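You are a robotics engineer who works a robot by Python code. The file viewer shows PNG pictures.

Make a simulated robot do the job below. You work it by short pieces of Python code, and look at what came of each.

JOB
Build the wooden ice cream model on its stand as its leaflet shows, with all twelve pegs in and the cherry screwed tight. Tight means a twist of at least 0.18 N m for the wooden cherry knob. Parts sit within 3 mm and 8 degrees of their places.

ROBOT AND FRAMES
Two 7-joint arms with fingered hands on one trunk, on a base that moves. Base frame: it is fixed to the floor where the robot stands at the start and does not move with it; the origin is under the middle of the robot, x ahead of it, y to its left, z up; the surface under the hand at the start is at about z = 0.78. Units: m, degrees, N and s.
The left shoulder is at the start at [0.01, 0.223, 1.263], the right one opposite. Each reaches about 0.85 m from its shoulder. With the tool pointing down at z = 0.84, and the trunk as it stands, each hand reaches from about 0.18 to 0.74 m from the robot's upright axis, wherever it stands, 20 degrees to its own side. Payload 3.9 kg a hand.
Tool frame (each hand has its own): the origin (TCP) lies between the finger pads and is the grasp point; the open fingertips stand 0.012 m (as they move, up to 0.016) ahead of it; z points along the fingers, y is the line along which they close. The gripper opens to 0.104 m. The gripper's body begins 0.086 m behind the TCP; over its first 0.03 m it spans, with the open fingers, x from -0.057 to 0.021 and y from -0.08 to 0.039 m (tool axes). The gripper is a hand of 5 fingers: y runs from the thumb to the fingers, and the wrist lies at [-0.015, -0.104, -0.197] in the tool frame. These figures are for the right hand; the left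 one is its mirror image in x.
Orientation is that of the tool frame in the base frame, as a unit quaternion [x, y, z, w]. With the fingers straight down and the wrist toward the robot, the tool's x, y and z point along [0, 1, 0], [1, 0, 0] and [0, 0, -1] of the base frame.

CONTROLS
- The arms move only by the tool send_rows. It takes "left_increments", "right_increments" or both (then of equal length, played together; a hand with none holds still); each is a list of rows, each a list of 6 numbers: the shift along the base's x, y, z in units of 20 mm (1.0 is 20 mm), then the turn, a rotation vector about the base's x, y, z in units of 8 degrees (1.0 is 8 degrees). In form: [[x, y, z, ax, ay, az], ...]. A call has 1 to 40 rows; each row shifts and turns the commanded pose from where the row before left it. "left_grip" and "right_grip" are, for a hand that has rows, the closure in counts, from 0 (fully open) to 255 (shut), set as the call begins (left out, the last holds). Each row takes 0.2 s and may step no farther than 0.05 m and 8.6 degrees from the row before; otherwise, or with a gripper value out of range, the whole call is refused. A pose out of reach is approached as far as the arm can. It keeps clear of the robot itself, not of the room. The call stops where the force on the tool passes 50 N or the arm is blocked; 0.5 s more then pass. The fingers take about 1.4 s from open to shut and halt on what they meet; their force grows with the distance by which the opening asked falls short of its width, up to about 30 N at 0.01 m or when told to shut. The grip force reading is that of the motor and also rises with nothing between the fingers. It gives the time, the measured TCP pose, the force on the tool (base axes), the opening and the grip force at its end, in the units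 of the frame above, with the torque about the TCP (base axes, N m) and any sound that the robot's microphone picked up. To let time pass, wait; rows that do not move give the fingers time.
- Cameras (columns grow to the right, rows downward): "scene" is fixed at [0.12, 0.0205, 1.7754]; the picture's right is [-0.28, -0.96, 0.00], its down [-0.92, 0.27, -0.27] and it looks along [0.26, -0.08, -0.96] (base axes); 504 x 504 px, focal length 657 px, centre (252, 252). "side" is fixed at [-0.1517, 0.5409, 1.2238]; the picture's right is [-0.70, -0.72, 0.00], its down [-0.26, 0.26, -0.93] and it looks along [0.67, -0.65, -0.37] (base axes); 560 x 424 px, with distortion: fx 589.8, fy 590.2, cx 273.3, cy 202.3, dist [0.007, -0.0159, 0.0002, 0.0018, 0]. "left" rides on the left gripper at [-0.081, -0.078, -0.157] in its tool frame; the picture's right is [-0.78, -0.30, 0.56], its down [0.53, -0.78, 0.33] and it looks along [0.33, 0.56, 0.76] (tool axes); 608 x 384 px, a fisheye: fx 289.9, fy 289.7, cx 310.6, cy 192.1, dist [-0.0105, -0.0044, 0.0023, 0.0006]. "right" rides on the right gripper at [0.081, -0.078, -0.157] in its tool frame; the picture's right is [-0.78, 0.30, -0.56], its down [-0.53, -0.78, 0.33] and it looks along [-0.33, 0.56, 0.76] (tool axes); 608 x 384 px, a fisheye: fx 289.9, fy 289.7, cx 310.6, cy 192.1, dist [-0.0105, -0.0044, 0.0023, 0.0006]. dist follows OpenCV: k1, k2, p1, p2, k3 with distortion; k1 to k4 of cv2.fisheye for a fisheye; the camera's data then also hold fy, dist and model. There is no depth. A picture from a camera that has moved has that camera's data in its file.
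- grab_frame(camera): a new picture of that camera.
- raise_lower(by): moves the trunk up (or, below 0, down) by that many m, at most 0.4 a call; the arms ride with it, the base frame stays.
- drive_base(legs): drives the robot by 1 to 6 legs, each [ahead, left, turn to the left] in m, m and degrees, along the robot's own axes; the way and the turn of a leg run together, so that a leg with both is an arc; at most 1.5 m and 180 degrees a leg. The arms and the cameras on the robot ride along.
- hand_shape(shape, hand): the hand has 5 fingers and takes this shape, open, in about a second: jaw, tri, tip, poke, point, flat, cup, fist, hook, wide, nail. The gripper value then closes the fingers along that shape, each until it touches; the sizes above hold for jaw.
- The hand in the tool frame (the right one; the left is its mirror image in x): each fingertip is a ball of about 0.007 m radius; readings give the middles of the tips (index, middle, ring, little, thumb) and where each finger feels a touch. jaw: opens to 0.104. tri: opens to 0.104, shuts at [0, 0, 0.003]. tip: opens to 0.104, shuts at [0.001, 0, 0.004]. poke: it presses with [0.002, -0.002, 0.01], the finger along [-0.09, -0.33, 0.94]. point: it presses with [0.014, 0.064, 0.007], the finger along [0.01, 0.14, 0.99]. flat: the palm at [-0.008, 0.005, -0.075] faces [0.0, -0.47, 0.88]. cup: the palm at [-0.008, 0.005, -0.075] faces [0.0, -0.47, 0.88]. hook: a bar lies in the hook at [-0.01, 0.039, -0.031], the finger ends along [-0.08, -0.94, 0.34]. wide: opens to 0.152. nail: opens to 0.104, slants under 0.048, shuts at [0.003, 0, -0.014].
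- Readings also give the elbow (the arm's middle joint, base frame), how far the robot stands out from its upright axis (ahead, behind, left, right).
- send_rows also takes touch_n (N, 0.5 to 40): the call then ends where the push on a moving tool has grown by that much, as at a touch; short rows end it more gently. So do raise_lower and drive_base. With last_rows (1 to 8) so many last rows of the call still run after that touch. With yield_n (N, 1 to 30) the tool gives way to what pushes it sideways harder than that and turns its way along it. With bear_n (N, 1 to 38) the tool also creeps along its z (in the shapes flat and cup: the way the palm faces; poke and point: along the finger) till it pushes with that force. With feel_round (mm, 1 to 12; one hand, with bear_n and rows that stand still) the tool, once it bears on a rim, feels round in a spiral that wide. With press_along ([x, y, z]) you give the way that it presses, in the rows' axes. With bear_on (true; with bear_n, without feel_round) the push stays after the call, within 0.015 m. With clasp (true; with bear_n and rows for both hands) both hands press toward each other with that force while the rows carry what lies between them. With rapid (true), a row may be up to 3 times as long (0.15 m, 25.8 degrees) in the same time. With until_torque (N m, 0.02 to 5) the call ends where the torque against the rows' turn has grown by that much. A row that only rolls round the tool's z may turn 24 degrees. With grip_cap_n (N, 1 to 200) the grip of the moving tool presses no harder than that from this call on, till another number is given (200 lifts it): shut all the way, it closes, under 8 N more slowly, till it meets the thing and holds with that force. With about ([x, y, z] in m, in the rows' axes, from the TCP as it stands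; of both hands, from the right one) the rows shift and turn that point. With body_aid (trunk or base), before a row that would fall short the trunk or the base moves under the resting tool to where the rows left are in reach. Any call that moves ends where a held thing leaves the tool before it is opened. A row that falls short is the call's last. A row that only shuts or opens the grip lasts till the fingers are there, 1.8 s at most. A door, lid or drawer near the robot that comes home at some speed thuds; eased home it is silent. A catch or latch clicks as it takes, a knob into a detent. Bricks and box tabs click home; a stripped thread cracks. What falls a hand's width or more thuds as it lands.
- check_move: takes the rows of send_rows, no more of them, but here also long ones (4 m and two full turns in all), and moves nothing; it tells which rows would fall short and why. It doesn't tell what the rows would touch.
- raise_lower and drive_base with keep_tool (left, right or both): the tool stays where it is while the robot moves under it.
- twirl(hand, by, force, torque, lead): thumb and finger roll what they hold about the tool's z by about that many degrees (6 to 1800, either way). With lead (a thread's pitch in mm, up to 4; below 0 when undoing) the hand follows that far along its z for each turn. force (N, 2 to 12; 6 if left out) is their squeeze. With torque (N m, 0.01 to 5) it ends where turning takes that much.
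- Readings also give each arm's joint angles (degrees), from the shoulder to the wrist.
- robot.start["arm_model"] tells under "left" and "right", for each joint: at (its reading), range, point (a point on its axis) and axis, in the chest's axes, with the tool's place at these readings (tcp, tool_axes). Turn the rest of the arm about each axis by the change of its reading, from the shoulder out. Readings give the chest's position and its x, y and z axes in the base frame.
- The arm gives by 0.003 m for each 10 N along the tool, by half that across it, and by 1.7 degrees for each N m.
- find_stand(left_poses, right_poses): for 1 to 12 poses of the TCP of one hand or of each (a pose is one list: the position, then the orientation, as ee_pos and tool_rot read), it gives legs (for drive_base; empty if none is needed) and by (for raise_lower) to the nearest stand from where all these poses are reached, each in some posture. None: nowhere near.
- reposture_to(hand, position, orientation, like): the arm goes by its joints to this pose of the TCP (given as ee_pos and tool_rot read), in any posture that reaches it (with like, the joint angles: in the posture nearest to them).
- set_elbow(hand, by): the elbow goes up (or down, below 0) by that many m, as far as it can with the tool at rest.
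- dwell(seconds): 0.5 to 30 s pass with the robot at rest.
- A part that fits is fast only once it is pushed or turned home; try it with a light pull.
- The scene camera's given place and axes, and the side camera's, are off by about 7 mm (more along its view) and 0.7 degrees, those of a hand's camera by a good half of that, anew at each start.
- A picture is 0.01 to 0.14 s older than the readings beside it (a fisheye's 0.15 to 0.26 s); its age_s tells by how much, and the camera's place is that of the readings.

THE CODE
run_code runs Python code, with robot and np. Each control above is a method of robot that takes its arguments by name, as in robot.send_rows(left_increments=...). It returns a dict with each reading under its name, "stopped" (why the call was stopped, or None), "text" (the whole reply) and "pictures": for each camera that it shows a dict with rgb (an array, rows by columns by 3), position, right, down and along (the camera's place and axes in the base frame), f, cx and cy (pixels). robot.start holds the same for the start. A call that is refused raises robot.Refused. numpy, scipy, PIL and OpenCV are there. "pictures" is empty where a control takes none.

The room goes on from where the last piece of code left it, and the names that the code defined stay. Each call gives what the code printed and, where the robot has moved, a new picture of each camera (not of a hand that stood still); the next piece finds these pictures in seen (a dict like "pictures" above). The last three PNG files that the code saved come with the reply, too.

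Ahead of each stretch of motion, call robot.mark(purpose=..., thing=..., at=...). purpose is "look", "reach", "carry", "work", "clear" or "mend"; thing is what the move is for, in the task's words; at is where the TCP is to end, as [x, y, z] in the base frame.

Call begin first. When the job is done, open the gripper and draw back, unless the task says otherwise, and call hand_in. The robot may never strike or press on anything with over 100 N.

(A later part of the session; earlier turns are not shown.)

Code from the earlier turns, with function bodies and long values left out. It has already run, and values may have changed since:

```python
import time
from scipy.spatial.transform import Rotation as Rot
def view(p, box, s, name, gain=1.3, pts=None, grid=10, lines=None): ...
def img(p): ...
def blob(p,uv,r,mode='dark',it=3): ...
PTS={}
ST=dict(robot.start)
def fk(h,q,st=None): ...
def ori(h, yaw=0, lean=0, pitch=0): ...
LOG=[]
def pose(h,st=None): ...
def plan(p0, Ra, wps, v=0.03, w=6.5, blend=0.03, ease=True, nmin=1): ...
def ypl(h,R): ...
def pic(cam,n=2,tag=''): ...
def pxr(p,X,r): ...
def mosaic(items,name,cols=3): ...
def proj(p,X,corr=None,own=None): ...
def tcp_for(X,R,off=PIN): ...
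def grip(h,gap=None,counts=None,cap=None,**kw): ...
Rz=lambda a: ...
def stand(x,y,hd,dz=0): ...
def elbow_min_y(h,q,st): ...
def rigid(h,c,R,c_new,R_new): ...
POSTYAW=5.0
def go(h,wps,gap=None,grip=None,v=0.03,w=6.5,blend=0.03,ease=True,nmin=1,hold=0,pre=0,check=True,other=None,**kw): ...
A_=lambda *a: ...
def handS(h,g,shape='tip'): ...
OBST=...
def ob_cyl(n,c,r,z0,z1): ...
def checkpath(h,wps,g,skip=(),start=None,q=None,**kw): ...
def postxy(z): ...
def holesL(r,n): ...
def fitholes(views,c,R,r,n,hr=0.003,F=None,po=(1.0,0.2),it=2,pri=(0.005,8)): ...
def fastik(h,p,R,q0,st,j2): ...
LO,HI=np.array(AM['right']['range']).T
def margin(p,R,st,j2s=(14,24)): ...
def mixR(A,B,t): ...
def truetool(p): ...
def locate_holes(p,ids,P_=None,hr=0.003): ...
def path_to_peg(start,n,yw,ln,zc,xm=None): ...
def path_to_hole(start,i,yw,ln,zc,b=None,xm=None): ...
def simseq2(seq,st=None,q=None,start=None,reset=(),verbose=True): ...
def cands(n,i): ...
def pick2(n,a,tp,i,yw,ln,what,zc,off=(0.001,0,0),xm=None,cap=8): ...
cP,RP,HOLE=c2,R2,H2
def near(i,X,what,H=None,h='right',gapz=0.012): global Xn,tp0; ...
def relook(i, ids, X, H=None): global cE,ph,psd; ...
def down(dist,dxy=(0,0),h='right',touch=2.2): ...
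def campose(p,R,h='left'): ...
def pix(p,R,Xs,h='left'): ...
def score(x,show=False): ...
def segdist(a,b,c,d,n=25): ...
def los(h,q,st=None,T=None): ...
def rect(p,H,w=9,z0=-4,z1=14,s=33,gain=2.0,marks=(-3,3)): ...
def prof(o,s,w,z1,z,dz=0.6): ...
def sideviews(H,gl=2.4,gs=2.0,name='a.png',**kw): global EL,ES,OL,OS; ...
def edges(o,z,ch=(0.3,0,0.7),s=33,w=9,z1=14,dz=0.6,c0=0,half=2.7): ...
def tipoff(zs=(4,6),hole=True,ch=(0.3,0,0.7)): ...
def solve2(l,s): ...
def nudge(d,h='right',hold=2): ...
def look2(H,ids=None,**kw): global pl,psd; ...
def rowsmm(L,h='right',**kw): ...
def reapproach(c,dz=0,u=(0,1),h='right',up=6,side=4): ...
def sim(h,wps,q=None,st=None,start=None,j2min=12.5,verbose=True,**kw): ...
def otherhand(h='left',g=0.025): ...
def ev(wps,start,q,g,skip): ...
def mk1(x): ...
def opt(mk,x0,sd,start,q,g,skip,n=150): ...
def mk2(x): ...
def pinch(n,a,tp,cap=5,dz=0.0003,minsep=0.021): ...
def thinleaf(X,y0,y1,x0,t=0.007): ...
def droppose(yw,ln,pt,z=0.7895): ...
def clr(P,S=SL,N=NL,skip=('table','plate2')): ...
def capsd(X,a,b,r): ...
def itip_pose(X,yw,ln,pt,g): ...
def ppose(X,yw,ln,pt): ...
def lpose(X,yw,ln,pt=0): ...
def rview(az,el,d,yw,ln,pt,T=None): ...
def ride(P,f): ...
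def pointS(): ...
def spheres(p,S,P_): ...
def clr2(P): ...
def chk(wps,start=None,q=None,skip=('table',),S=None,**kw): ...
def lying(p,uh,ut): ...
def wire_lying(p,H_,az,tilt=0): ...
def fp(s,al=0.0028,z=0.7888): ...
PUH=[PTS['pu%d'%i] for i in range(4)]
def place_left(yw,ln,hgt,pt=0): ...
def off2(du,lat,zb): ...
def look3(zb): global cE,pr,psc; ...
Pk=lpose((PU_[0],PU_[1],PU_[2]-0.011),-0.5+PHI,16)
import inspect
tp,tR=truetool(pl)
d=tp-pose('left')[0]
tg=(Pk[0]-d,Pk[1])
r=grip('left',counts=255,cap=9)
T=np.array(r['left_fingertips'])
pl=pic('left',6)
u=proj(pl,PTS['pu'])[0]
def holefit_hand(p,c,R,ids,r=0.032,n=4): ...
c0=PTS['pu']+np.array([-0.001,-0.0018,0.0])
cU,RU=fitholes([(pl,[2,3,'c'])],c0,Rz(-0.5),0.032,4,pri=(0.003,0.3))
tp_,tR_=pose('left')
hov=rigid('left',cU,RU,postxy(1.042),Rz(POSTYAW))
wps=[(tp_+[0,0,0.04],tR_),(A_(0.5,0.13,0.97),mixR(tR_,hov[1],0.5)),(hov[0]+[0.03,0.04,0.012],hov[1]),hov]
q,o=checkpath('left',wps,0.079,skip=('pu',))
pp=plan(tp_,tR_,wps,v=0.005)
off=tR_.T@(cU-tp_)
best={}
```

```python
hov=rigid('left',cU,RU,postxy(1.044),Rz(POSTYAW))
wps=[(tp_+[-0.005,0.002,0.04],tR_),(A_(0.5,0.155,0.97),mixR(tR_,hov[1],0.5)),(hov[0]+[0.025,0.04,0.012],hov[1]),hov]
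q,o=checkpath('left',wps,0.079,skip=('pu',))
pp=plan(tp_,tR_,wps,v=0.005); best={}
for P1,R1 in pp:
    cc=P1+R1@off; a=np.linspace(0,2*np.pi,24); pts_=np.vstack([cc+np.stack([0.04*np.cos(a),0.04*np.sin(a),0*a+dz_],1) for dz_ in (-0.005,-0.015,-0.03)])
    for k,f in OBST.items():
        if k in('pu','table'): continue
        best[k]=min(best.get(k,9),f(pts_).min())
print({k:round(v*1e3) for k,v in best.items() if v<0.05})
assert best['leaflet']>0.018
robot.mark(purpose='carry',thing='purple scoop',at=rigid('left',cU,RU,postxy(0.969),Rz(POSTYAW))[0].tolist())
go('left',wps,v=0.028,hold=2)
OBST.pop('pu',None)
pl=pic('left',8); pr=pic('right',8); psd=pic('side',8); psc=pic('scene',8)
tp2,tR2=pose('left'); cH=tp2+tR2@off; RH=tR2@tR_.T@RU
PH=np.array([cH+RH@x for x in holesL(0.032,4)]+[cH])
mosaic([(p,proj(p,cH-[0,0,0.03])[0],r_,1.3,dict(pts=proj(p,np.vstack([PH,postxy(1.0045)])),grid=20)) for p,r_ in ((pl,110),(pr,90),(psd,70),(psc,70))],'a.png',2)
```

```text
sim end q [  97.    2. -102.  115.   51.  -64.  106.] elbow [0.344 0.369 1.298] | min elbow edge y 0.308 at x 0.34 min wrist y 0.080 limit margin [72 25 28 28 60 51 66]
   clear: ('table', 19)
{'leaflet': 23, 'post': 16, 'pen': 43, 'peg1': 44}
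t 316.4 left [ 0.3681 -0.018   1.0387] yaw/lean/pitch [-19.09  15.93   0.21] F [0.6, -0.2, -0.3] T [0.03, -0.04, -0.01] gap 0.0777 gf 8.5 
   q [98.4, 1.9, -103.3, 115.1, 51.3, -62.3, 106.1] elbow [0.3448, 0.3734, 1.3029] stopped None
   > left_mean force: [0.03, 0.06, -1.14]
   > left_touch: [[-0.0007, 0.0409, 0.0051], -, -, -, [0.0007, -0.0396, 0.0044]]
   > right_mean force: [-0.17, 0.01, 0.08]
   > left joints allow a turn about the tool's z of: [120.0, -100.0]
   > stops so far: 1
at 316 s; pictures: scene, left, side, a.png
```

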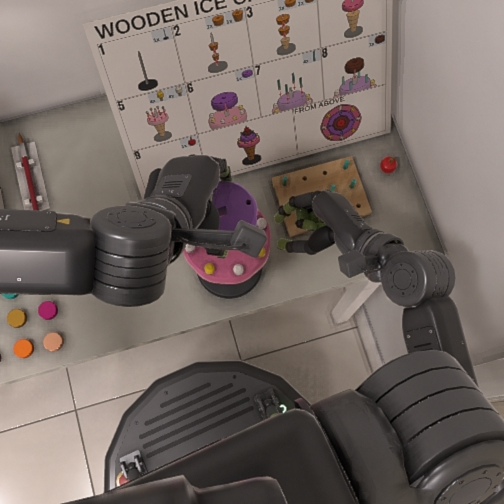

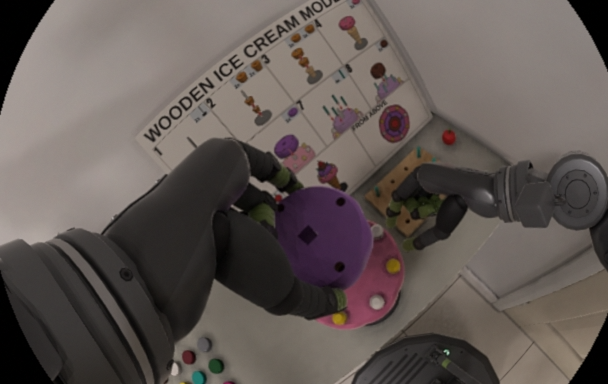

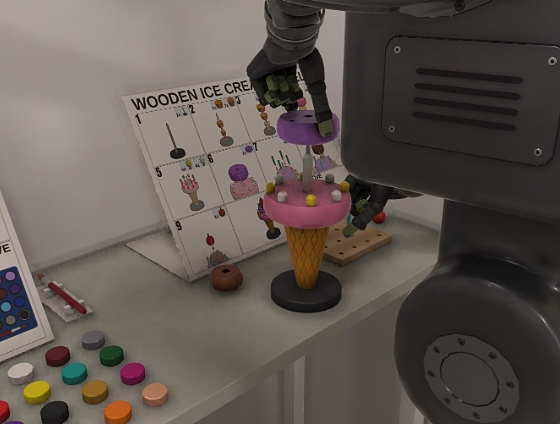

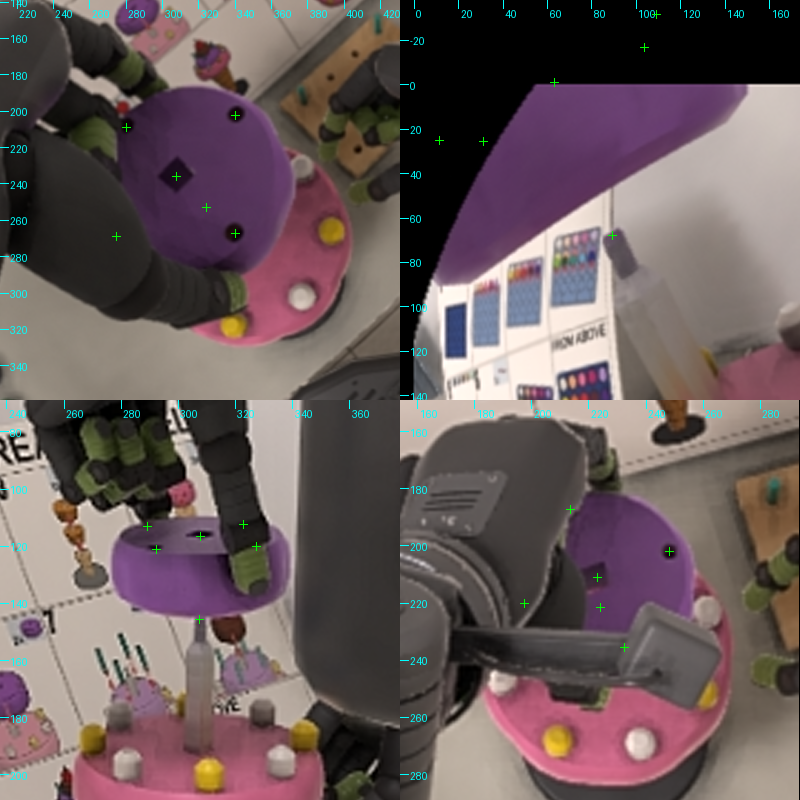

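```python
HEADS=np.array([[h_[0],h_[1],0.9465] for h_ in HOLE])
pl['own']=np.zeros(6)
U=[];X=[]
for i in (3,4,5,6):
    u=proj(pl,HEADS[i])[0]; 
    a=img(pl); 
    # colour distance from pink
    r_=pxr(pl,HEADS[i],0.0068)+2.5
    uu,vv=u
    for it in range(5):
        yy,xx=np.mgrid[int(vv-r_-3):int(vv+r_+4),int(uu-r_-3):int(uu+r_+4)]; s=a[yy,xx]; d=np.hypot(xx-uu,yy-vv)
        g=s[...,1]/(s[...,0]+3); w_=np.clip((g-0.6)/0.15,0,1)*(d<=r_)
        uu,vv=(w_*xx).sum()/w_.sum(),(w_*yy).sum()/w_.sum()
    print(i,u,uu,vv); U.append([uu,vv]); X.append(HEADS[i])
U=np.array(U);X=np.array(X)
F=(X[:3],U[:3],np.full((3,1),0.7))
cH1,RH1=fitholes([(pl,[2,3,'c']),(psc,[3]),(psd,{'c':blob(psd,proj(psd,cH)[0],6,'dark')})],cH,RH,0.032,4,F=F,pri=(0.005,2))
print('off',(cH1-postxy(cH1[2]))*1e3,'read-based',(cH-postxy(cH[2]))*1e3)
def barrel(c,R,r0=0.0398,H=0.030):
    a=np.linspace(0,2*np.pi,49); 
    return [c+np.stack([r*np.cos(a),r*np.sin(a),0*a+z],1)@R.T for r,z in ((0.0365,0),(r0,-H/2),(0.0365,-H))]
mosaic([(p,proj(p,cH1-[0,0,0.02])[0],r_,1.5,dict(pts=proj(p,np.vstack([cH1,cH1+RH1@holesL(0.032,4)[3],postxy(1.0045),cH1-RH1[:,2]*0.03])),grid=10,lines=[proj(p,b) for b in barrel(cH1,RH1)] if p is not pr else None)) for p,r_ in ((psd,40),(psc,40))],'a.png',2)
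view(pr,(0,0,200,150),5,'b.png',1.5,pts=proj(pr,np.vstack([postxy(1.0045),cH1-RH1[:,2]*0.03])),lines=[proj(pr,b) for b in barrel(cH1,RH1)],grid=20)
```

```text
3 [338.1014 319.8833] 338.2498518315522 314.3594370892839
4 [376.24   304.3526] 376.4837286903459 301.88783046425453
5 [391.8017 266.715 ] 392.9112002351917 265.6198372188487
6 [376.0352 232.7809] 377.41291268541613 229.00925656759017
c [ 0.3682 -0.0191  1.0449] yaw,tiltY,tiltX [ 3.73 -0.16 -0.87] sd [0.26 0.22 0.28 0.77 1.03 0.31] own [-0.31 -0.   -0.42 -0.19 -0.04  0.05] err [[0.0, 0.0, 0.1], [0.1], [0.1]]
off [0.2945 0.4694 0.    ] read-based [ 0.4244 -0.1227  0.    ]
at 316 s; pictures: a.png, b.png
```

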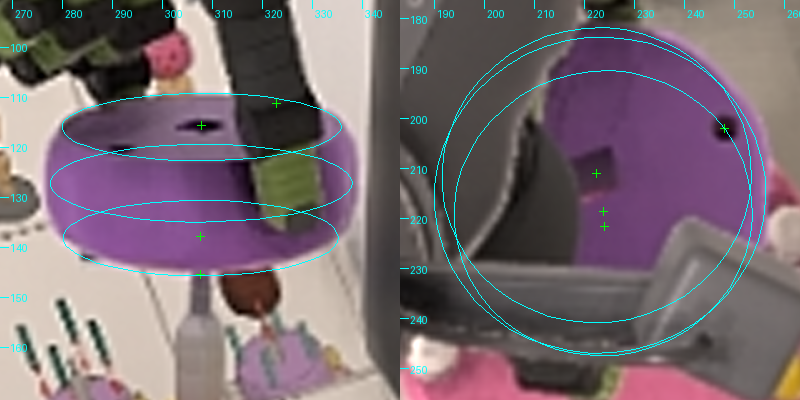

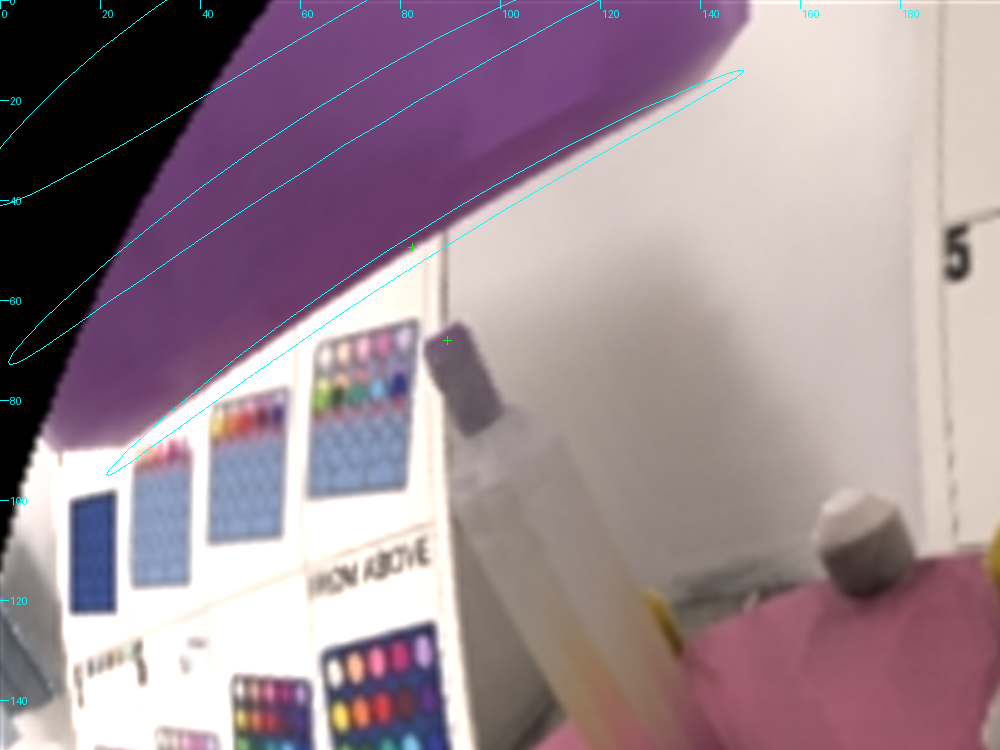

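```python
cc=(cH1+np.array([cH[0],cH[1],cH1[2]]))/2+ (cH1-np.array([cH[0],cH[1],cH1[2]]))*0.25
RH1b=mixR(RH,RH1,0.6)
a=rigid('left',cc,RH1b,postxy(cc[2]-0.005),Rz(POSTYAW-0.3)); b=rigid('left',cc,RH1b,postxy(0.980),Rz(POSTYAW-0.3))
fin=rigid('left',cc,RH1b,postxy(0.9685),Rz(POSTYAW-0.3))
r=go('left',[a,b],v=0.005,blend=0.002,ease=False,touch_n=3.5)
print(b[0],fin[0])
```

```text
t 319.4 left [ 0.3671 -0.0186  0.9737] yaw/lean/pitch [-18.09  15.34   0.19] F [-0.4, 1.4, -0.4] T [-0.03, -0.04, -0.03] gap 0.0778 gf 8.9 
   q [90.4, -0.2, -110.1, 112.1, 40.5, -61.7, 110.1] elbow [0.3481, 0.361, 1.2595] stopped None
   > left_touch: [[-0.0012, 0.0412, 0.0051], -, -, -, [0.0012, -0.0399, 0.0045]]
   > left joints allow a turn about the tool's z of: [200.0, -100.0]
   > stops so far: 1
[ 0.3676 -0.0179  0.9738] [ 0.3676 -0.0178  0.9623]
at 319 s; pictures: scene, left, side
```

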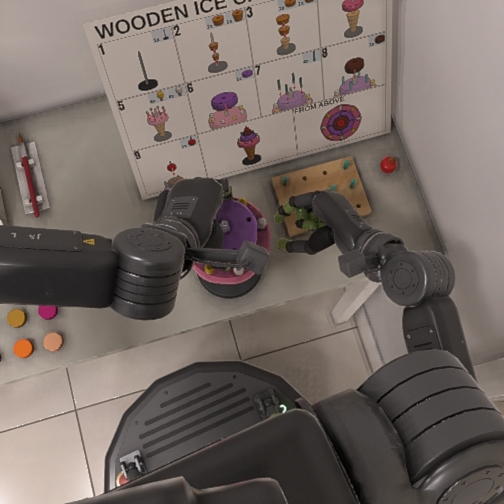

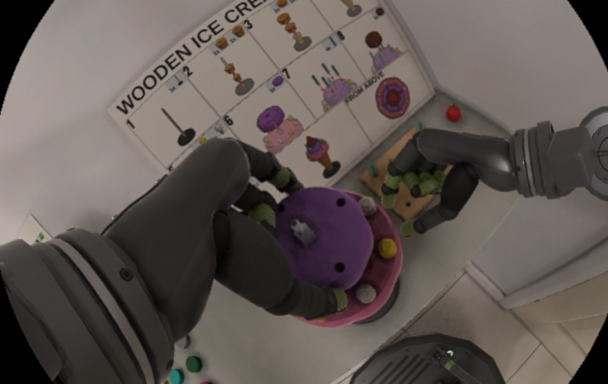

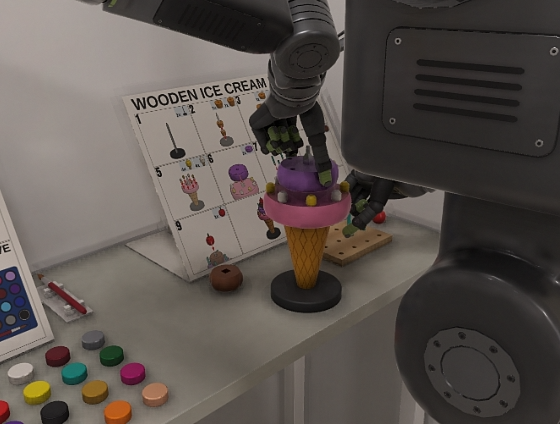

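```python
pc,Rc=pose('left')
r=go('left',[(A_(pc[0],pc[1]+0.0005,0.9612),Rc)],v=0.004,ease=False,touch_n=2.5)
pl=pic('left',6); pr=pic('right',6); psd=pic('side',6)
cF=postxy(0.969)
mosaic([(p,proj(p,cF-[0,0,0.01])[0],r_,1.4,dict(grid=20)) for p,r_ in ((pl,90),(pr,110),(psd,50))],'a.png',3)
```

```text
t 321.0 left [ 0.3667 -0.0176  0.9638] yaw/lean/pitch [-18.27  15.36   0.33] F [-0.6, 0.4, 0.2] T [0.0, 0.06, -0.03] gap 0.0801 gf 8.7 
   q [90.1, -0.6, -111.2, 111.7, 39.6, -61.1, 111.0] elbow [0.3474, 0.3589, 1.2566] stopped stopped in row 4 (left hand): the force on the tool changed by as much as was asked; the commanded pose now lies on the row's line, as far along as the tool got
   > left_touch: [[0.0005, 0.0428, 0.0051], -, -, -, [0.0008, -0.0395, 0.0055]]
   > left joints allow a turn about the tool's z of: [200.0, -100.0]
   > stops so far: 1
   > stopped in row 4 (left hand): the force on the tool changed by as much as was asked; the commanded pose now lies on the row's line, as far along as the tool got
at 321 s; pictures: scene, left, side, a.png
```

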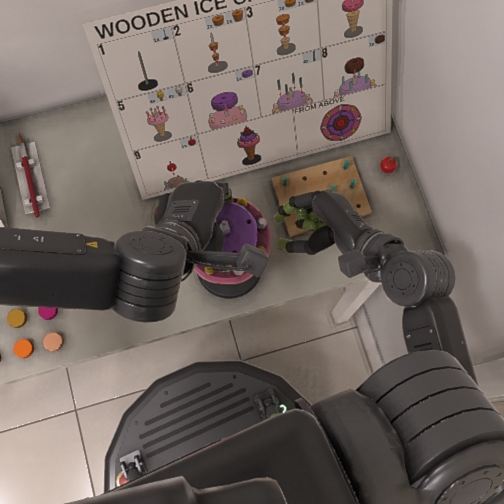

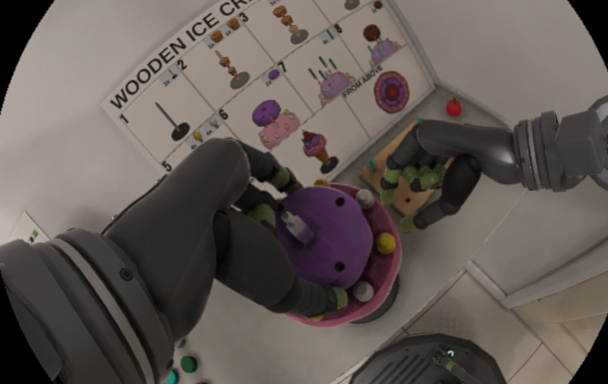

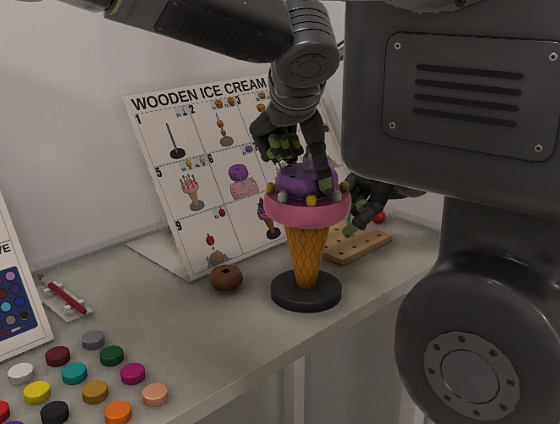

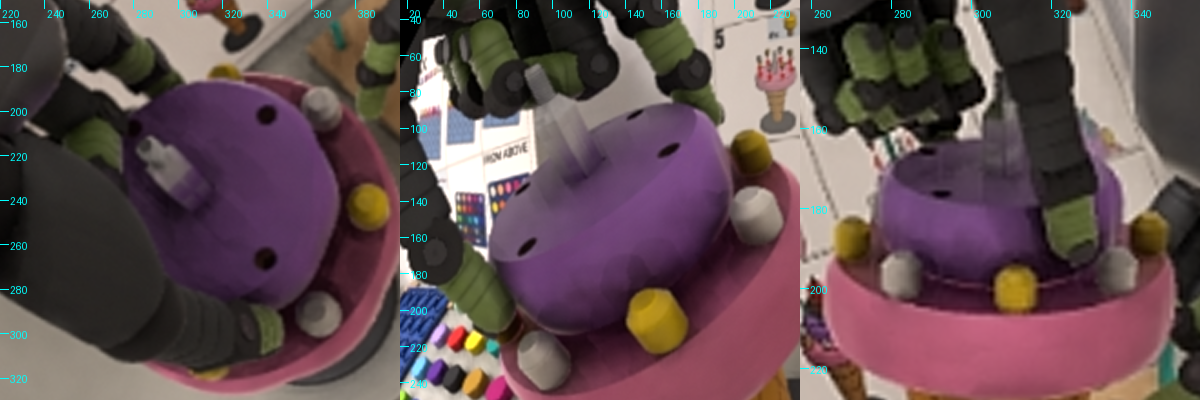

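```python
pr['own']=np.zeros(6); pl['own']=np.zeros(6)
cU2,RU2=fitholes([(pr,[0,1,2,3]),(psd,[0,1]),(pl,[2,3])],postxy(0.9695),Rz(4.5),0.032,4,pri=(0.003,3))
print((cU2-postxy(cU2[2]))*1e3)
psc=pic('scene',10)
g=np.mean([PTS[n] for n in('g1','g2','g3','g4')],0); print([PTS[n] for n in('g1','g2','g3','g4')])
mosaic([(p,proj(p,g)[0],r_,1.5,dict(grid=20,pts=proj(p,np.array([PTS[n] for n in('g1','g2','g3','g4')])))) for p,r_ in ((pl,60),(pr,150),(psc,60))],'a.png',3)
view(psc,(80,0,400,200),4,'b.png',1.2,grid=0)
```

```text
c [ 0.3672 -0.0201  0.9703] yaw,tiltY,tiltX [ 4.38 -0.5   1.66] sd [0.1  0.11 0.1  0.22 0.19 0.14] own [0. 0. 0. 0. 0. 0.] err [[0.0, 0.1, 0.8, 2.2], [3.5, 1.5], [1.4, 0.3]]
[-0.4963 -0.9862  0.    ]
[array([ 0.4705, -0.142 ,  0.8039]), array([ 0.4712, -0.2442,  0.8039]), array([ 0.4371, -0.2099,  0.8038]), array([ 0.4369, -0.2442,  0.8039])]
at 321 s; pictures: a.png, b.png
```

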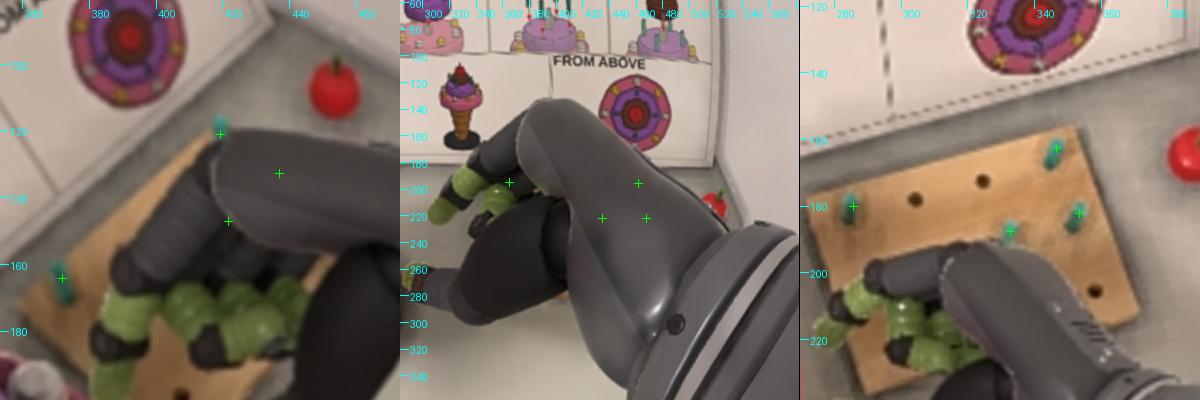

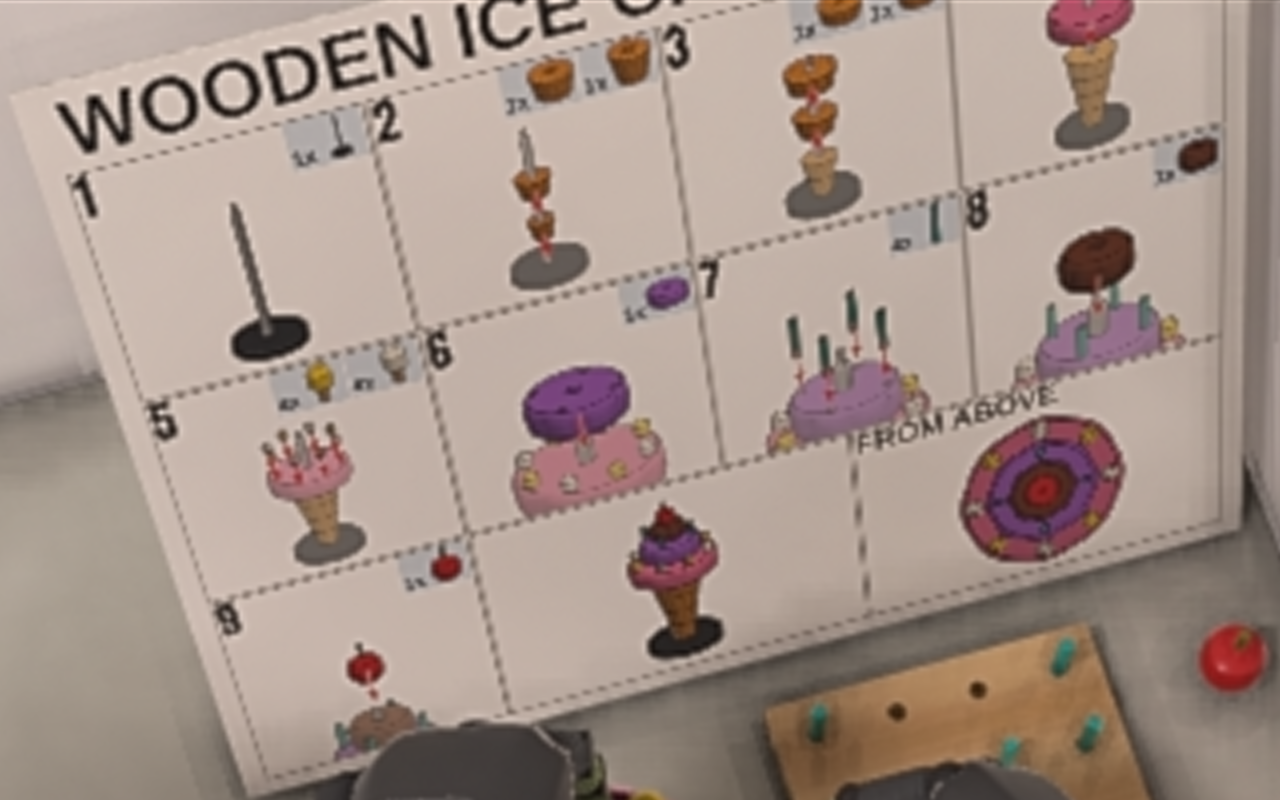

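```python
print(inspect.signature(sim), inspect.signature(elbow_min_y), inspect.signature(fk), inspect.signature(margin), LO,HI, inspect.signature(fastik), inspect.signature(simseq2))
print(ST['chest position'],ST['chest axes'],ST['robot x, y, heading'],ST['trunk travel left (down, up)'])
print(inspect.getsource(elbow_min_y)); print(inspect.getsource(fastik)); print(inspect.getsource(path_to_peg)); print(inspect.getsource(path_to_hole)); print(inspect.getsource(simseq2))
# poses used for the last pegs
for l in LOG:
    if 'right_ee_pos' in l and 0.94<l['right_ee_pos'][2]<0.955 and l['t']>130:
        print(l['t'],l['right_ee_pos'],np.round(ypl('right',Rot.from_quat(l['right_tool_rot']).as_matrix())),l['right_joint angles'])
```

```text
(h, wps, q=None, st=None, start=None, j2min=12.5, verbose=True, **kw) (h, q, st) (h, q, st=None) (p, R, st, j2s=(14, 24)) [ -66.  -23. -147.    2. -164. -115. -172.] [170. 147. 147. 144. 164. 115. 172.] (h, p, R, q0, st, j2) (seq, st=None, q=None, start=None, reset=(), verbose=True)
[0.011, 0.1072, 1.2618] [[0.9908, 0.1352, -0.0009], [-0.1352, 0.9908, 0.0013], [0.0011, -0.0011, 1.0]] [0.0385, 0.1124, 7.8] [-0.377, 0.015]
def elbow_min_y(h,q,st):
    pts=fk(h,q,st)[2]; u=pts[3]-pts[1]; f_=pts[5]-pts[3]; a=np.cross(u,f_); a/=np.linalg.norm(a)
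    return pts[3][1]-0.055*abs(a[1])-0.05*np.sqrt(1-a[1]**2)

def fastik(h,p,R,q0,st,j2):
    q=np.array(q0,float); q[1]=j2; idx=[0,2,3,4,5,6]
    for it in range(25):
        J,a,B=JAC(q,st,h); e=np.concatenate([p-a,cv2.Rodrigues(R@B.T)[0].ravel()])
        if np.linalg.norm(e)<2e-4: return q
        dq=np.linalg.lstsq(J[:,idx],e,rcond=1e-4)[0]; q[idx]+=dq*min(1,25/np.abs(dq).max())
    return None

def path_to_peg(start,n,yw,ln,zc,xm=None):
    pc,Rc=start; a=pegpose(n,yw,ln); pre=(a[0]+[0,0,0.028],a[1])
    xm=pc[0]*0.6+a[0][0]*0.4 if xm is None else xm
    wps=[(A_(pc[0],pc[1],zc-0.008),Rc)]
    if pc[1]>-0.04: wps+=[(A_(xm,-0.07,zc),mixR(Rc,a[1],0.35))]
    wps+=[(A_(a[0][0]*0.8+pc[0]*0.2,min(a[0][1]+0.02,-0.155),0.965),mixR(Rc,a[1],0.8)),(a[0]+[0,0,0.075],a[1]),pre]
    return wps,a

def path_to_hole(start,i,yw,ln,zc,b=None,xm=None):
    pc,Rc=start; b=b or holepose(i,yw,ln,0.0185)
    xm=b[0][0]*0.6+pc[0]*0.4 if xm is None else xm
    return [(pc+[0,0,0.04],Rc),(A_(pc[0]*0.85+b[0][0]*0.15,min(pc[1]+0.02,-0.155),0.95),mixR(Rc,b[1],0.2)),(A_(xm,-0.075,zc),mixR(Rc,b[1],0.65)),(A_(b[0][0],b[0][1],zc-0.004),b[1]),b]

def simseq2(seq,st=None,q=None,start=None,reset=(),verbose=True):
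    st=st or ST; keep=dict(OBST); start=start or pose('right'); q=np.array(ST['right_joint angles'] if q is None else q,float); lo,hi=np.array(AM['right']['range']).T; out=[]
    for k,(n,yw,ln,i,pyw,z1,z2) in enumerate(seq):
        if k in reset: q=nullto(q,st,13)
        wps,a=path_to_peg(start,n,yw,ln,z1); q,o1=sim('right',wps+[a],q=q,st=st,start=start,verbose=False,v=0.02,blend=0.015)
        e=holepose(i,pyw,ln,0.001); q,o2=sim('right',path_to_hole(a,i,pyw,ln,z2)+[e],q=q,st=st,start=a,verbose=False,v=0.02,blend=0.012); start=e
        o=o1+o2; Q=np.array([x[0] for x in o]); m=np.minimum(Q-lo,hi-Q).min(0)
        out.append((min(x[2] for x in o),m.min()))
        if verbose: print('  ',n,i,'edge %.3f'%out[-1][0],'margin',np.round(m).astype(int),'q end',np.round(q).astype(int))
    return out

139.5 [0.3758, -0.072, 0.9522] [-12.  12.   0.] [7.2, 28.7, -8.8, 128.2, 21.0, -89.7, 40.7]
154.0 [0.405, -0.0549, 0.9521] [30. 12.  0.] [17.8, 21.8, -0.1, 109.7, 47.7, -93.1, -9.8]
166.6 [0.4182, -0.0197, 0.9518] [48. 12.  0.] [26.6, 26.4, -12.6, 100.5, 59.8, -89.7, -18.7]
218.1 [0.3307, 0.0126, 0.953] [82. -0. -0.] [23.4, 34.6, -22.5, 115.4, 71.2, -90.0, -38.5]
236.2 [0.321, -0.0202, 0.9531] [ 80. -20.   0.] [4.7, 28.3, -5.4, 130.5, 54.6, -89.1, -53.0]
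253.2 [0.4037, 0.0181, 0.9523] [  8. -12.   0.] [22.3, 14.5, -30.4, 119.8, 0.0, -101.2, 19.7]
at 321 s; pictures: none, as the robot has not moved
```

```python
PUZ=0.9692
cU3=postxy(PUZ); RU3=Rz(4.5)
GH=[cU3+RU3@v for v in holesL(0.032,4)]
ob_cyl('purple',cU3[:2],0.041,0.939,PUZ)
handR=OBST.pop('hand')
GZ=0.8065
def gpose(n,yw,ln,pt=0,dz=0): R=ori('right',yw,ln,pt); return tcp_for(A_(PTS[n][0],PTS[n][1],GZ+dz),R),R
def hpose(i,yw,ln,pt=0,dz=0): R=ori('right',yw,ln,pt); return tcp_for(GH[i]+[0,0,GZ-0.7919+dz],R),R
for i in range(4): ob_cyl('d%d'%i,GH[i][:2],0.003,PUZ,PUZ+0.024)
SG,NG=handS('right',0.02)
def okpose(P,st,skip,j2s=(14,24),h='right'):
    c=clr(P,SG,NG,skip); 
    if c[0]<0.003: return None
    best=None
    for j2 in j2s:
        q=fastik(h,P[0],P[1],[10,20,-10,110,40,-80,0],st,j2)
        if q is None: continue
        m=np.minimum(q-LO,HI-q).min(); e=elbow_min_y(h,q,st)
        if e>-0.318 and (best is None or m>best[0]): best=(m,e,q,c)
    return best
t0=time.time()
for B in ((-0.034,0.1595,0),(0.0385,0.1124,7.8)):
    st=stand(*B); print('STAND',B)
    for ln,pt in ((0,0),(12,0),(12,-12),(0,-12),(-10,-10)):
        print(' lean,pitch',ln,pt)
        for n in ('g1','g2','g3','g4'):
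            o=[(yw,okpose(gpose(n,yw,ln,pt),st,(n,'plate2'))) for yw in range(-60,91,15)]
            print('   ',n,[(yw,int(b[0]),int(b[3][0]*1e3)) for yw,b in o if b and b[0]>8])
        for i in range(4):
            o=[(yw,okpose(hpose(i,yw,ln,pt),st,('d%d'%i,'plate2')),okpose(hpose(i,yw,ln,pt,0.025),st,('d%d'%i,'plate2'))) for yw in range(-60,106,15)]
            print('   ',i,[(yw,int(min(b[0],b2[0])),int(b[3][0]*1e3)) for yw,b,b2 in o if b and b2 and min(b[0],b2[0])>8])
print(time.time()-t0)
```

```text
STAND (-0.034, 0.1595, 0)
 lean,pitch 0 0
    g1 [(30, 47, 8), (45, 42, 8), (60, 36, 8), (75, 29, 8), (90, 24, 8)]
    g2 [(-60, 35, 8), (-45, 41, 8), (-30, 47, 8), (-15, 47, 5), (0, 47, 3), (15, 47, 3)]
    g3 [(-60, 30, 8), (-45, 37, 8), (-30, 44, 8), (-15, 47, 8), (0, 47, 8), (15, 47, 8), (30, 43, 8)]
    g4 [(-60, 33, 6), (-45, 39, 8), (-30, 46, 6), (15, 47, 5)]
    0 [(45, 15, 4), (60, 13, 7), (75, 10, 7)]
    1 [(15, 10, 7), (30, 14, 7), (45, 15, 7), (60, 13, 5)]
    2 [(30, 10, 4), (45, 10, 7), (60, 8, 7)]
    3 [(15, 10, 7), (30, 12, 7), (45, 11, 7)]
 lean,pitch 12 0
    g1 [(-30, 47, 8), (-15, 47, 8), (0, 47, 8), (15, 47, 8), (30, 43, 6)]
    g2 [(-60, 42, 8), (-45, 47, 8), (-30, 47, 6), (-15, 47, 3)]
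    g3 [(-60, 38, 7), (-45, 46, 8), (-30, 47, 8), (-15, 47, 8), (0, 47, 8), (15, 43, 5)]
    g4 [(-60, 41, 8), (-45, 47, 8), (-30, 47, 8), (-15, 47, 4)]
    0 [(45, 14, 7), (60, 11, 7)]
    1 [(0, 12, 4), (15, 16, 7), (30, 16, 7), (45, 15, 7)]
    2 [(45, 9, 5)]
    3 [(-15, 9, 7), (0, 13, 7), (15, 14, 7), (30, 12, 7), (45, 9, 7)]
 lean,pitch 12 -12
    g1 [(0, 47, 4), (15, 47, 4), (30, 47, 4), (45, 39, 4), (60, 30, 3)]
    g2 [(-60, 46, 4), (-45, 47, 4)]
    g3 [(-30, 46, 4), (-15, 47, 4), (0, 47, 4)]
    g4 [(-60, 45, 4), (-45, 47, 4), (-30, 47, 4), (-15, 47, 4)]
    0 [(45, 24, 3), (60, 18, 3), (75, 11, 3)]
    1 [(15, 10, 3), (30, 16, 3), (45, 24, 3)]
    2 [(30, 12, 4), (45, 19, 4), (60, 14, 4)]
    3 [(0, 8, 3), (15, 13, 3), (30, 20, 3), (45, 19, 4), (60, 12, 5)]
 lean,pitch 0 -12
    g1 [(15, 47, 3), (30, 47, 4), (45, 47, 4), (60, 37, 4), (75, 28, 4), (90, 17, 4)]
    g2 [(-60, 37, 4), (-45, 47, 4), (-30, 47, 4)]
    g3 [(-15, 46, 4), (0, 47, 4), (15, 47, 4)]
    g4 [(-60, 37, 3), (-45, 46, 4), (-30, 47, 4), (-15, 47, 4), (0, 47, 4)]
    0 [(45, 24, 3), (60, 22, 3), (75, 16, 3), (90, 9, 3)]
    1 [(30, 10, 3), (45, 16, 3), (60, 23, 3)]
    2 [(45, 12, 4), (60, 18, 4), (75, 12, 3)]
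    3 [(15, 8, 3), (30, 13, 3), (45, 20, 4), (60, 17, 5)]
 lean,pitch -10 -10
    g1 [(30, 47, 5), (45, 47, 5), (60, 45, 5), (75, 34, 5), (90, 25, 5)]
    g2 [(-60, 31, 5), (-45, 38, 5), (-30, 47, 5), (-15, 47, 3)]
    g3 [(0, 47, 4), (15, 47, 5), (30, 47, 5), (45, 47, 4)]
    g4 [(-45, 37, 5), (-15, 47, 3), (0, 47, 5), (15, 47, 5)]
    0 [(60, 25, 4), (75, 20, 4), (90, 13, 4)]
    1 [(30, 8, 4), (45, 11, 4), (60, 17, 4)]
    2 [(60, 12, 4), (75, 16, 4), (90, 9, 4)]
    3 [(0, 8, 4), (30, 9, 4), (45, 14, 4)]
STAND (0.0385, 0.1124, 7.8)
 lean,pitch 0 0
    g1 [(30, 39, 8), (45, 41, 8), (60, 33, 8), (75, 24, 8), (90, 16, 8)]
    g2 [(-60, 26, 8), (-45, 35, 8), (-30, 36, 8), (-15, 37, 5), (0, 37, 3), (15, 37, 3)]
    g3 [(-60, 22, 8), (-45, 30, 8), (-30, 29, 8), (-15, 29, 8), (0, 31, 8), (15, 34, 8), (30, 37, 8)]
    g4 [(-60, 26, 6), (-45, 31, 8), (-30, 30, 6), (15, 37, 5)]
    0 [(60, 8, 7)]
    1 []
    2 []
    3 []
 lean,pitch 12 0
    g1 [(-30, 31, 8), (-15, 32, 8), (0, 36, 8), (15, 40, 8), (30, 42, 6), (90, 10, 7)]
    g2 [(-60, 36, 8), (-45, 35, 8), (-30, 36, 6), (-15, 37, 3)]
    g3 [(-60, 29, 7), (-45, 28, 8), (-30, 29, 8), (-15, 31, 8), (0, 35, 8), (15, 37, 5)]
    g4 [(-60, 30, 8), (-45, 29, 8), (-30, 31, 8), (-15, 34, 4)]
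    0 [(45, 10, 7)]
    1 []
    2 []
    3 []
 lean,pitch 12 -12
    g1 [(0, 34, 4), (15, 37, 4), (30, 46, 4), (45, 41, 4), (60, 28, 3), (75, 17, 3), (90, 8, 4)]
    g2 [(-60, 35, 4), (-45, 33, 4)]
    g3 [(-30, 27, 4), (-15, 30, 4), (0, 34, 4)]
    g4 [(-60, 30, 4), (-45, 28, 4), (-30, 29, 4), (-15, 32, 4)]
    0 [(45, 9, 3), (60, 17, 3), (75, 10, 3)]
    1 []
    2 [(75, 9, 3)]
    3 [(60, 13, 5)]
 lean,pitch 0 -12
    g1 [(15, 33, 3), (30, 37, 4), (45, 45, 4), (60, 39, 4), (75, 26, 4), (90, 15, 4)]
    g2 [(-60, 31, 4), (-45, 36, 4), (-30, 34, 4)]
    g3 [(-15, 27, 4), (0, 29, 4), (15, 33, 4)]
    g4 [(-60, 30, 3), (-45, 30, 4), (-30, 28, 4), (-15, 29, 4), (0, 32, 4)]
    0 [(60, 9, 3), (75, 15, 3), (90, 8, 3)]
    1 []
    2 []
    3 []
 lean,pitch -10 -10
    g1 [(30, 34, 5), (45, 37, 5), (60, 45, 5), (75, 35, 5), (90, 23, 5)]
    g2 [(-60, 21, 5), (-45, 33, 5), (-30, 36, 5), (-15, 34, 3)]
    g3 [(0, 27, 4), (15, 29, 5), (30, 33, 5), (45, 37, 4)]
    g4 [(-45, 33, 5), (-15, 29, 3), (0, 29, 5), (15, 32, 5)]
    0 [(75, 9, 4), (90, 12, 4)]
    1 []
    2 []
    3 []
4.393681049346924
at 321 s; pictures: none, as the robot has not moved
```

```python
def ikall(h,P,st,j2s,seeds):
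    best=None
    for j2 in j2s:
        for s in seeds:
            q=fastik(h,P[0],P[1],s,st,j2)
            if q is None: continue
            q=(q+180)%360-180
            m=np.minimum(q-LO,HI-q).min(); e=elbow_min_y(h,q,st) if h=='right' else 0
            if e>-0.318 and (best is None or m>best[0]): best=(m,e,q)
    return best
SC,NC=handS('right',0.036)
gs=('g1','g2','g3','g4','cherry','plate2','table')
CH=PTS['ch']; print(CH)
for B in ((-0.034,0.1595,0),(-0.034,0.14,0),(-0.01,0.15,0),(-0.06,0.1595,0)):
    st=stand(*B); print('STAND',B)
    for yw in (-90,-105,-120,-130,-140):
        o=[]
        for ln,pt in ((0,0),(0,-5),(0,-8),(5,-5),(-5,-5)):
            R=ori('right',yw,ln,pt); P=(tcp_for(CH+[0,0,0.001],R),R); c=clr(P,SC,NC,gs)
            b=ikall('right',P,st,(14,24),([40,14,-30,40,-30,-60,120],[40,14,30,40,-70,-60,100]))
            o.append(((ln,pt),round(float(c[0])*1e3,1),c[1][:4],c[2][:4],None if b is None else int(b[0])))
        print(yw,o, None if b is None else np.round(b[2]))
    for yw in (-30,0,20,40,60):
        R=ori('right',yw,0,0); P=(tcp_for(postxy(1.012),R),R); b=ikall('right',P,st,(14,24,34),([10,20,-10,110,40,-80,0],)); print('   screw',yw,None if b is None else (int(b[0]),round(b[1],3),np.round(b[2])))
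```

```text
[ 0.4531 -0.3098  0.7918]
STAND (-0.034, 0.1595, 0)
-90 [((0, 0), -2.5, 'wall', 'inde', 28), ((0, -5), 1.0, 'wall', 'inde', 28), ((0, -8), 3.3, 'wall', 'inde', 28), ((5, -5), 1.1, 'wall', 'inde', 31), ((-5, -5), 1.0, 'wall', 'inde', 26)] [ 32.  14.   0.  57. -31. -89.  81.]
-105 [((0, 0), -3.0, 'wall', 'inde', 22), ((0, -5), 0.3, 'wall', 'inde', 22), ((0, -8), 2.5, 'wall', 'inde', 21), ((5, -5), 1.3, 'wall', 'inde', 23), ((-5, -5), -0.6, 'wall', 'inde', 21)] [ 40.  14.  -2.  43. -29. -94.  95.]
-120 [((0, 0), -1.1, 'wall', 'inde', 19), ((0, -5), 1.9, 'wall', 'inde', 19), ((0, -8), -1.4, 'leaf', 'cam', 19), ((5, -5), 3.7, 'wall', 'inde', 18), ((-5, -5), -9.7, 'leaf', 'cam', 15)] [ 54.  14.  -5.  17. -25. -92. 112.]
-130 [((0, 0), 1.5, 'wall', 'inde', 19), ((0, -5), -0.1, 'leaf', 'cam', None), ((0, -8), -7.6, 'leaf', 'cam', None), ((5, -5), 6.4, 'wall', 'inde', 18), ((-5, -5), -13.5, 'leaf', 'cam', None)] None
-140 [((0, 0), 4.5, 'wall', 'inde', None), ((0, -5), -2.0, 'leaf', 'cam', None), ((0, -8), -10.3, 'leaf', 'cam', None), ((5, -5), 9.5, 'leaf', 'cam', None), ((-5, -5), -13.7, 'leaf', 'cam', None)] None
   screw -30 (-5, np.float64(-0.305), array([  45.,   34.,  -50.,  128.,   22., -121.,   82.]))
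   screw 0 (9, np.float64(-0.312), array([  31.,   34.,  -30.,  131.,   26., -105.,   45.]))
   screw 20 (15, np.float64(-0.315), array([ 26.,  34., -21., 129.,  38., -97.,  23.]))
   screw 40 (20, np.float64(-0.316), array([ 26.,  34., -16., 124.,  52., -94.,   1.]))
   screw 60 (20, np.float64(-0.316), array([ 29.,  34., -15., 117.,  65., -95., -20.]))
STAND (-0.034, 0.14, 0)
-90 [((0, 0), -2.5, 'wall', 'inde', 26), ((0, -5), 1.0, 'wall', 'inde', 26), ((0, -8), 3.3, 'wall', 'inde', 25), ((5, -5), 1.1, 'wall', 'inde', 28), ((-5, -5), 1.0, 'wall', 'inde', 23)] [ 32.  14.  -4.  59. -28. -91.  84.]
-105 [((0, 0), -3.0, 'wall', 'inde', 20), ((0, -5), 0.3, 'wall', 'inde', 19), ((0, -8), 2.5, 'wall', 'inde', 19), ((5, -5), 1.3, 'wall', 'inde', 21), ((-5, -5), -0.6, 'wall', 'inde', 18)] [ 40.  14.  -6.  45. -26. -96.  98.]
-120 [((0, 0), -1.1, 'wall', 'inde', 16), ((0, -5), 1.9, 'wall', 'inde', 16), ((0, -8), -1.4, 'leaf', 'cam', 17), ((5, -5), 3.7, 'wall', 'inde', 16), ((-5, -5), -9.7, 'leaf', 'cam', 18)] [ 52.  14. -12.  24. -18. -96. 113.]
-130 [((0, 0), 1.5, 'wall', 'inde', 16), ((0, -5), -0.1, 'leaf', 'cam', 16), ((0, -8), -7.6, 'leaf', 'cam', None), ((5, -5), 6.4, 'wall', 'inde', 16), ((-5, -5), -13.5, 'leaf', 'cam', None)] None
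-140 [((0, 0), 4.5, 'wall', 'inde', None), ((0, -5), -2.0, 'leaf', 'cam', None), ((0, -8), -10.3, 'leaf', 'cam', None), ((5, -5), 9.5, 'leaf', 'cam', None), ((-5, -5), -13.7, 'leaf', 'cam', None)] None
   screw -30 (-10, np.float64(-0.278), array([  38.,   24.,  -42.,  126.,   10., -125.,   71.]))
   screw 0 (4, np.float64(-0.282), array([  28.,   24.,  -27.,  131.,   18., -110.,   38.]))
   screw 20 (11, np.float64(-0.283), array([  25.,   24.,  -18.,  129.,   31., -103.,   17.]))
   screw 40 (14, np.float64(-0.284), array([  25.,   24.,  -12.,  124.,   45., -101.,   -3.]))
   screw 60 (12, np.float64(-0.284), array([  28.,   24.,  -11.,  117.,   58., -103.,  -22.]))
STAND (-0.01, 0.15, 0)
-90 [((0, 0), -2.5, 'wall', 'inde', 25), ((0, -5), 1.0, 'wall', 'inde', 25), ((0, -8), 3.3, 'wall', 'inde', 25), ((5, -5), 1.1, 'wall', 'inde', 28), ((-5, -5), 1.0, 'wall', 'inde', 22)] [ 27.  14.   0.  66. -30. -92.  80.]
-105 [((0, 0), -3.0, 'wall', 'inde', 18), ((0, -5), 0.3, 'wall', 'inde', 18), ((0, -8), 2.5, 'wall', 'inde', 17), ((5, -5), 1.3, 'wall', 'inde', 20), ((-5, -5), -0.6, 'wall', 'inde', 16)] [ 34.  14.  -1.  55. -29. -98.  94.]
-120 [((0, 0), -1.1, 'wall', 'inde', 13), ((0, -5), 1.9, 'wall', 'inde', 13), ((0, -8), -1.4, 'leaf', 'cam', 12), ((5, -5), 3.7, 'wall', 'inde', 14), ((-5, -5), -9.7, 'leaf', 'cam', 13)] [  42.   14.   -2.   40.  -26. -102.  107.]
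-130 [((0, 0), 1.5, 'wall', 'inde', 12), ((0, -5), -0.1, 'leaf', 'cam', 12), ((0, -8), -7.6, 'leaf', 'cam', 12), ((5, -5), 6.4, 'wall', 'inde', 11), ((-5, -5), -13.5, 'leaf', 'cam', 15)] [  56.   24.  -60.   25.   34. -100.  130.]
-140 [((0, 0), 4.5, 'wall', 'inde', 11), ((0, -5), -2.0, 'leaf', 'cam', 14), ((0, -8), -10.3, 'leaf', 'cam', None), ((5, -5), 9.5, 'leaf', 'cam', 11), ((-5, -5), -13.7, 'leaf', 'cam', None)] None
   screw -30 (-9, np.float64(-0.313), array([  46.,   34.,  -53.,  132.,   24., -124.,   87.]))
   screw 0 (2, np.float64(-0.272), array([  24.,   24.,  -23.,  136.,   17., -112.,   36.]))
   screw 20 (9, np.float64(-0.273), array([  21.,   24.,  -14.,  134.,   31., -106.,   16.]))
   screw 40 (11, np.float64(-0.274), array([  21.,   24.,   -9.,  129.,   46., -103.,   -4.]))
   screw 60 (9, np.float64(-0.275), array([  24.,   24.,   -7.,  122.,   59., -105.,  -22.]))
STAND (-0.06, 0.1595, 0)
-90 [((0, 0), -2.5, 'wall', 'inde', 31), ((0, -5), 1.0, 'wall', 'inde', 31), ((0, -8), 3.3, 'wall', 'inde', 31), ((5, -5), 1.1, 'wall', 'inde', 33), ((-5, -5), 1.0, 'wall', 'inde', 29)] [ 39.  14.  -2.  46. -30. -85.  84.]
-105 [((0, 0), -3.0, 'wall', 'inde', 26), ((0, -5), 0.3, 'wall', 'inde', 26), ((0, -8), 2.5, 'wall', 'inde', 26), ((5, -5), 1.3, 'wall', 'inde', 27), ((-5, -5), -0.6, 'wall', 'inde', 23)] [ 61.  24. -81.  25.  43. -85. 115.]
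-120 [((0, 0), -1.1, 'wall', 'inde', 16), ((0, -5), 1.9, 'wall', 'inde', None), ((0, -8), -1.4, 'leaf', 'cam', None), ((5, -5), 3.7, 'wall', 'inde', 24), ((-5, -5), -9.7, 'leaf', 'cam', None)] None
-130 [((0, 0), 1.5, 'wall', 'inde', None), ((0, -5), -0.1, 'leaf', 'cam', None), ((0, -8), -7.6, 'leaf', 'cam', None), ((5, -5), 6.4, 'wall', 'inde', None), ((-5, -5), -13.5, 'leaf', 'cam', None)] None
-140 [((0, 0), 4.5, 'wall', 'inde', None), ((0, -5), -2.0, 'leaf', 'cam', None), ((0, -8), -10.3, 'leaf', 'cam', None), ((5, -5), 9.5, 'leaf', 'cam', None), ((-5, -5), -13.7, 'leaf', 'cam', None)] None
   screw -30 (-2, np.float64(-0.305), array([  48.,   34.,  -51.,  122.,   24., -117.,   81.]))
   screw 0 (12, np.float64(-0.312), array([  34.,   34.,  -32.,  126.,   27., -102.,   44.]))
   screw 20 (20, np.float64(-0.314), array([ 30.,  34., -23., 124.,  39., -95.,  22.]))
   screw 40 (23, np.float64(-0.315), array([ 30.,  34., -19., 118.,  53., -91.,  -0.]))
   screw 60 (22, np.float64(-0.315), array([ 33.,  34., -18., 111.,  66., -93., -21.]))
at 321 s; pictures: none, as the robot has not moved
```

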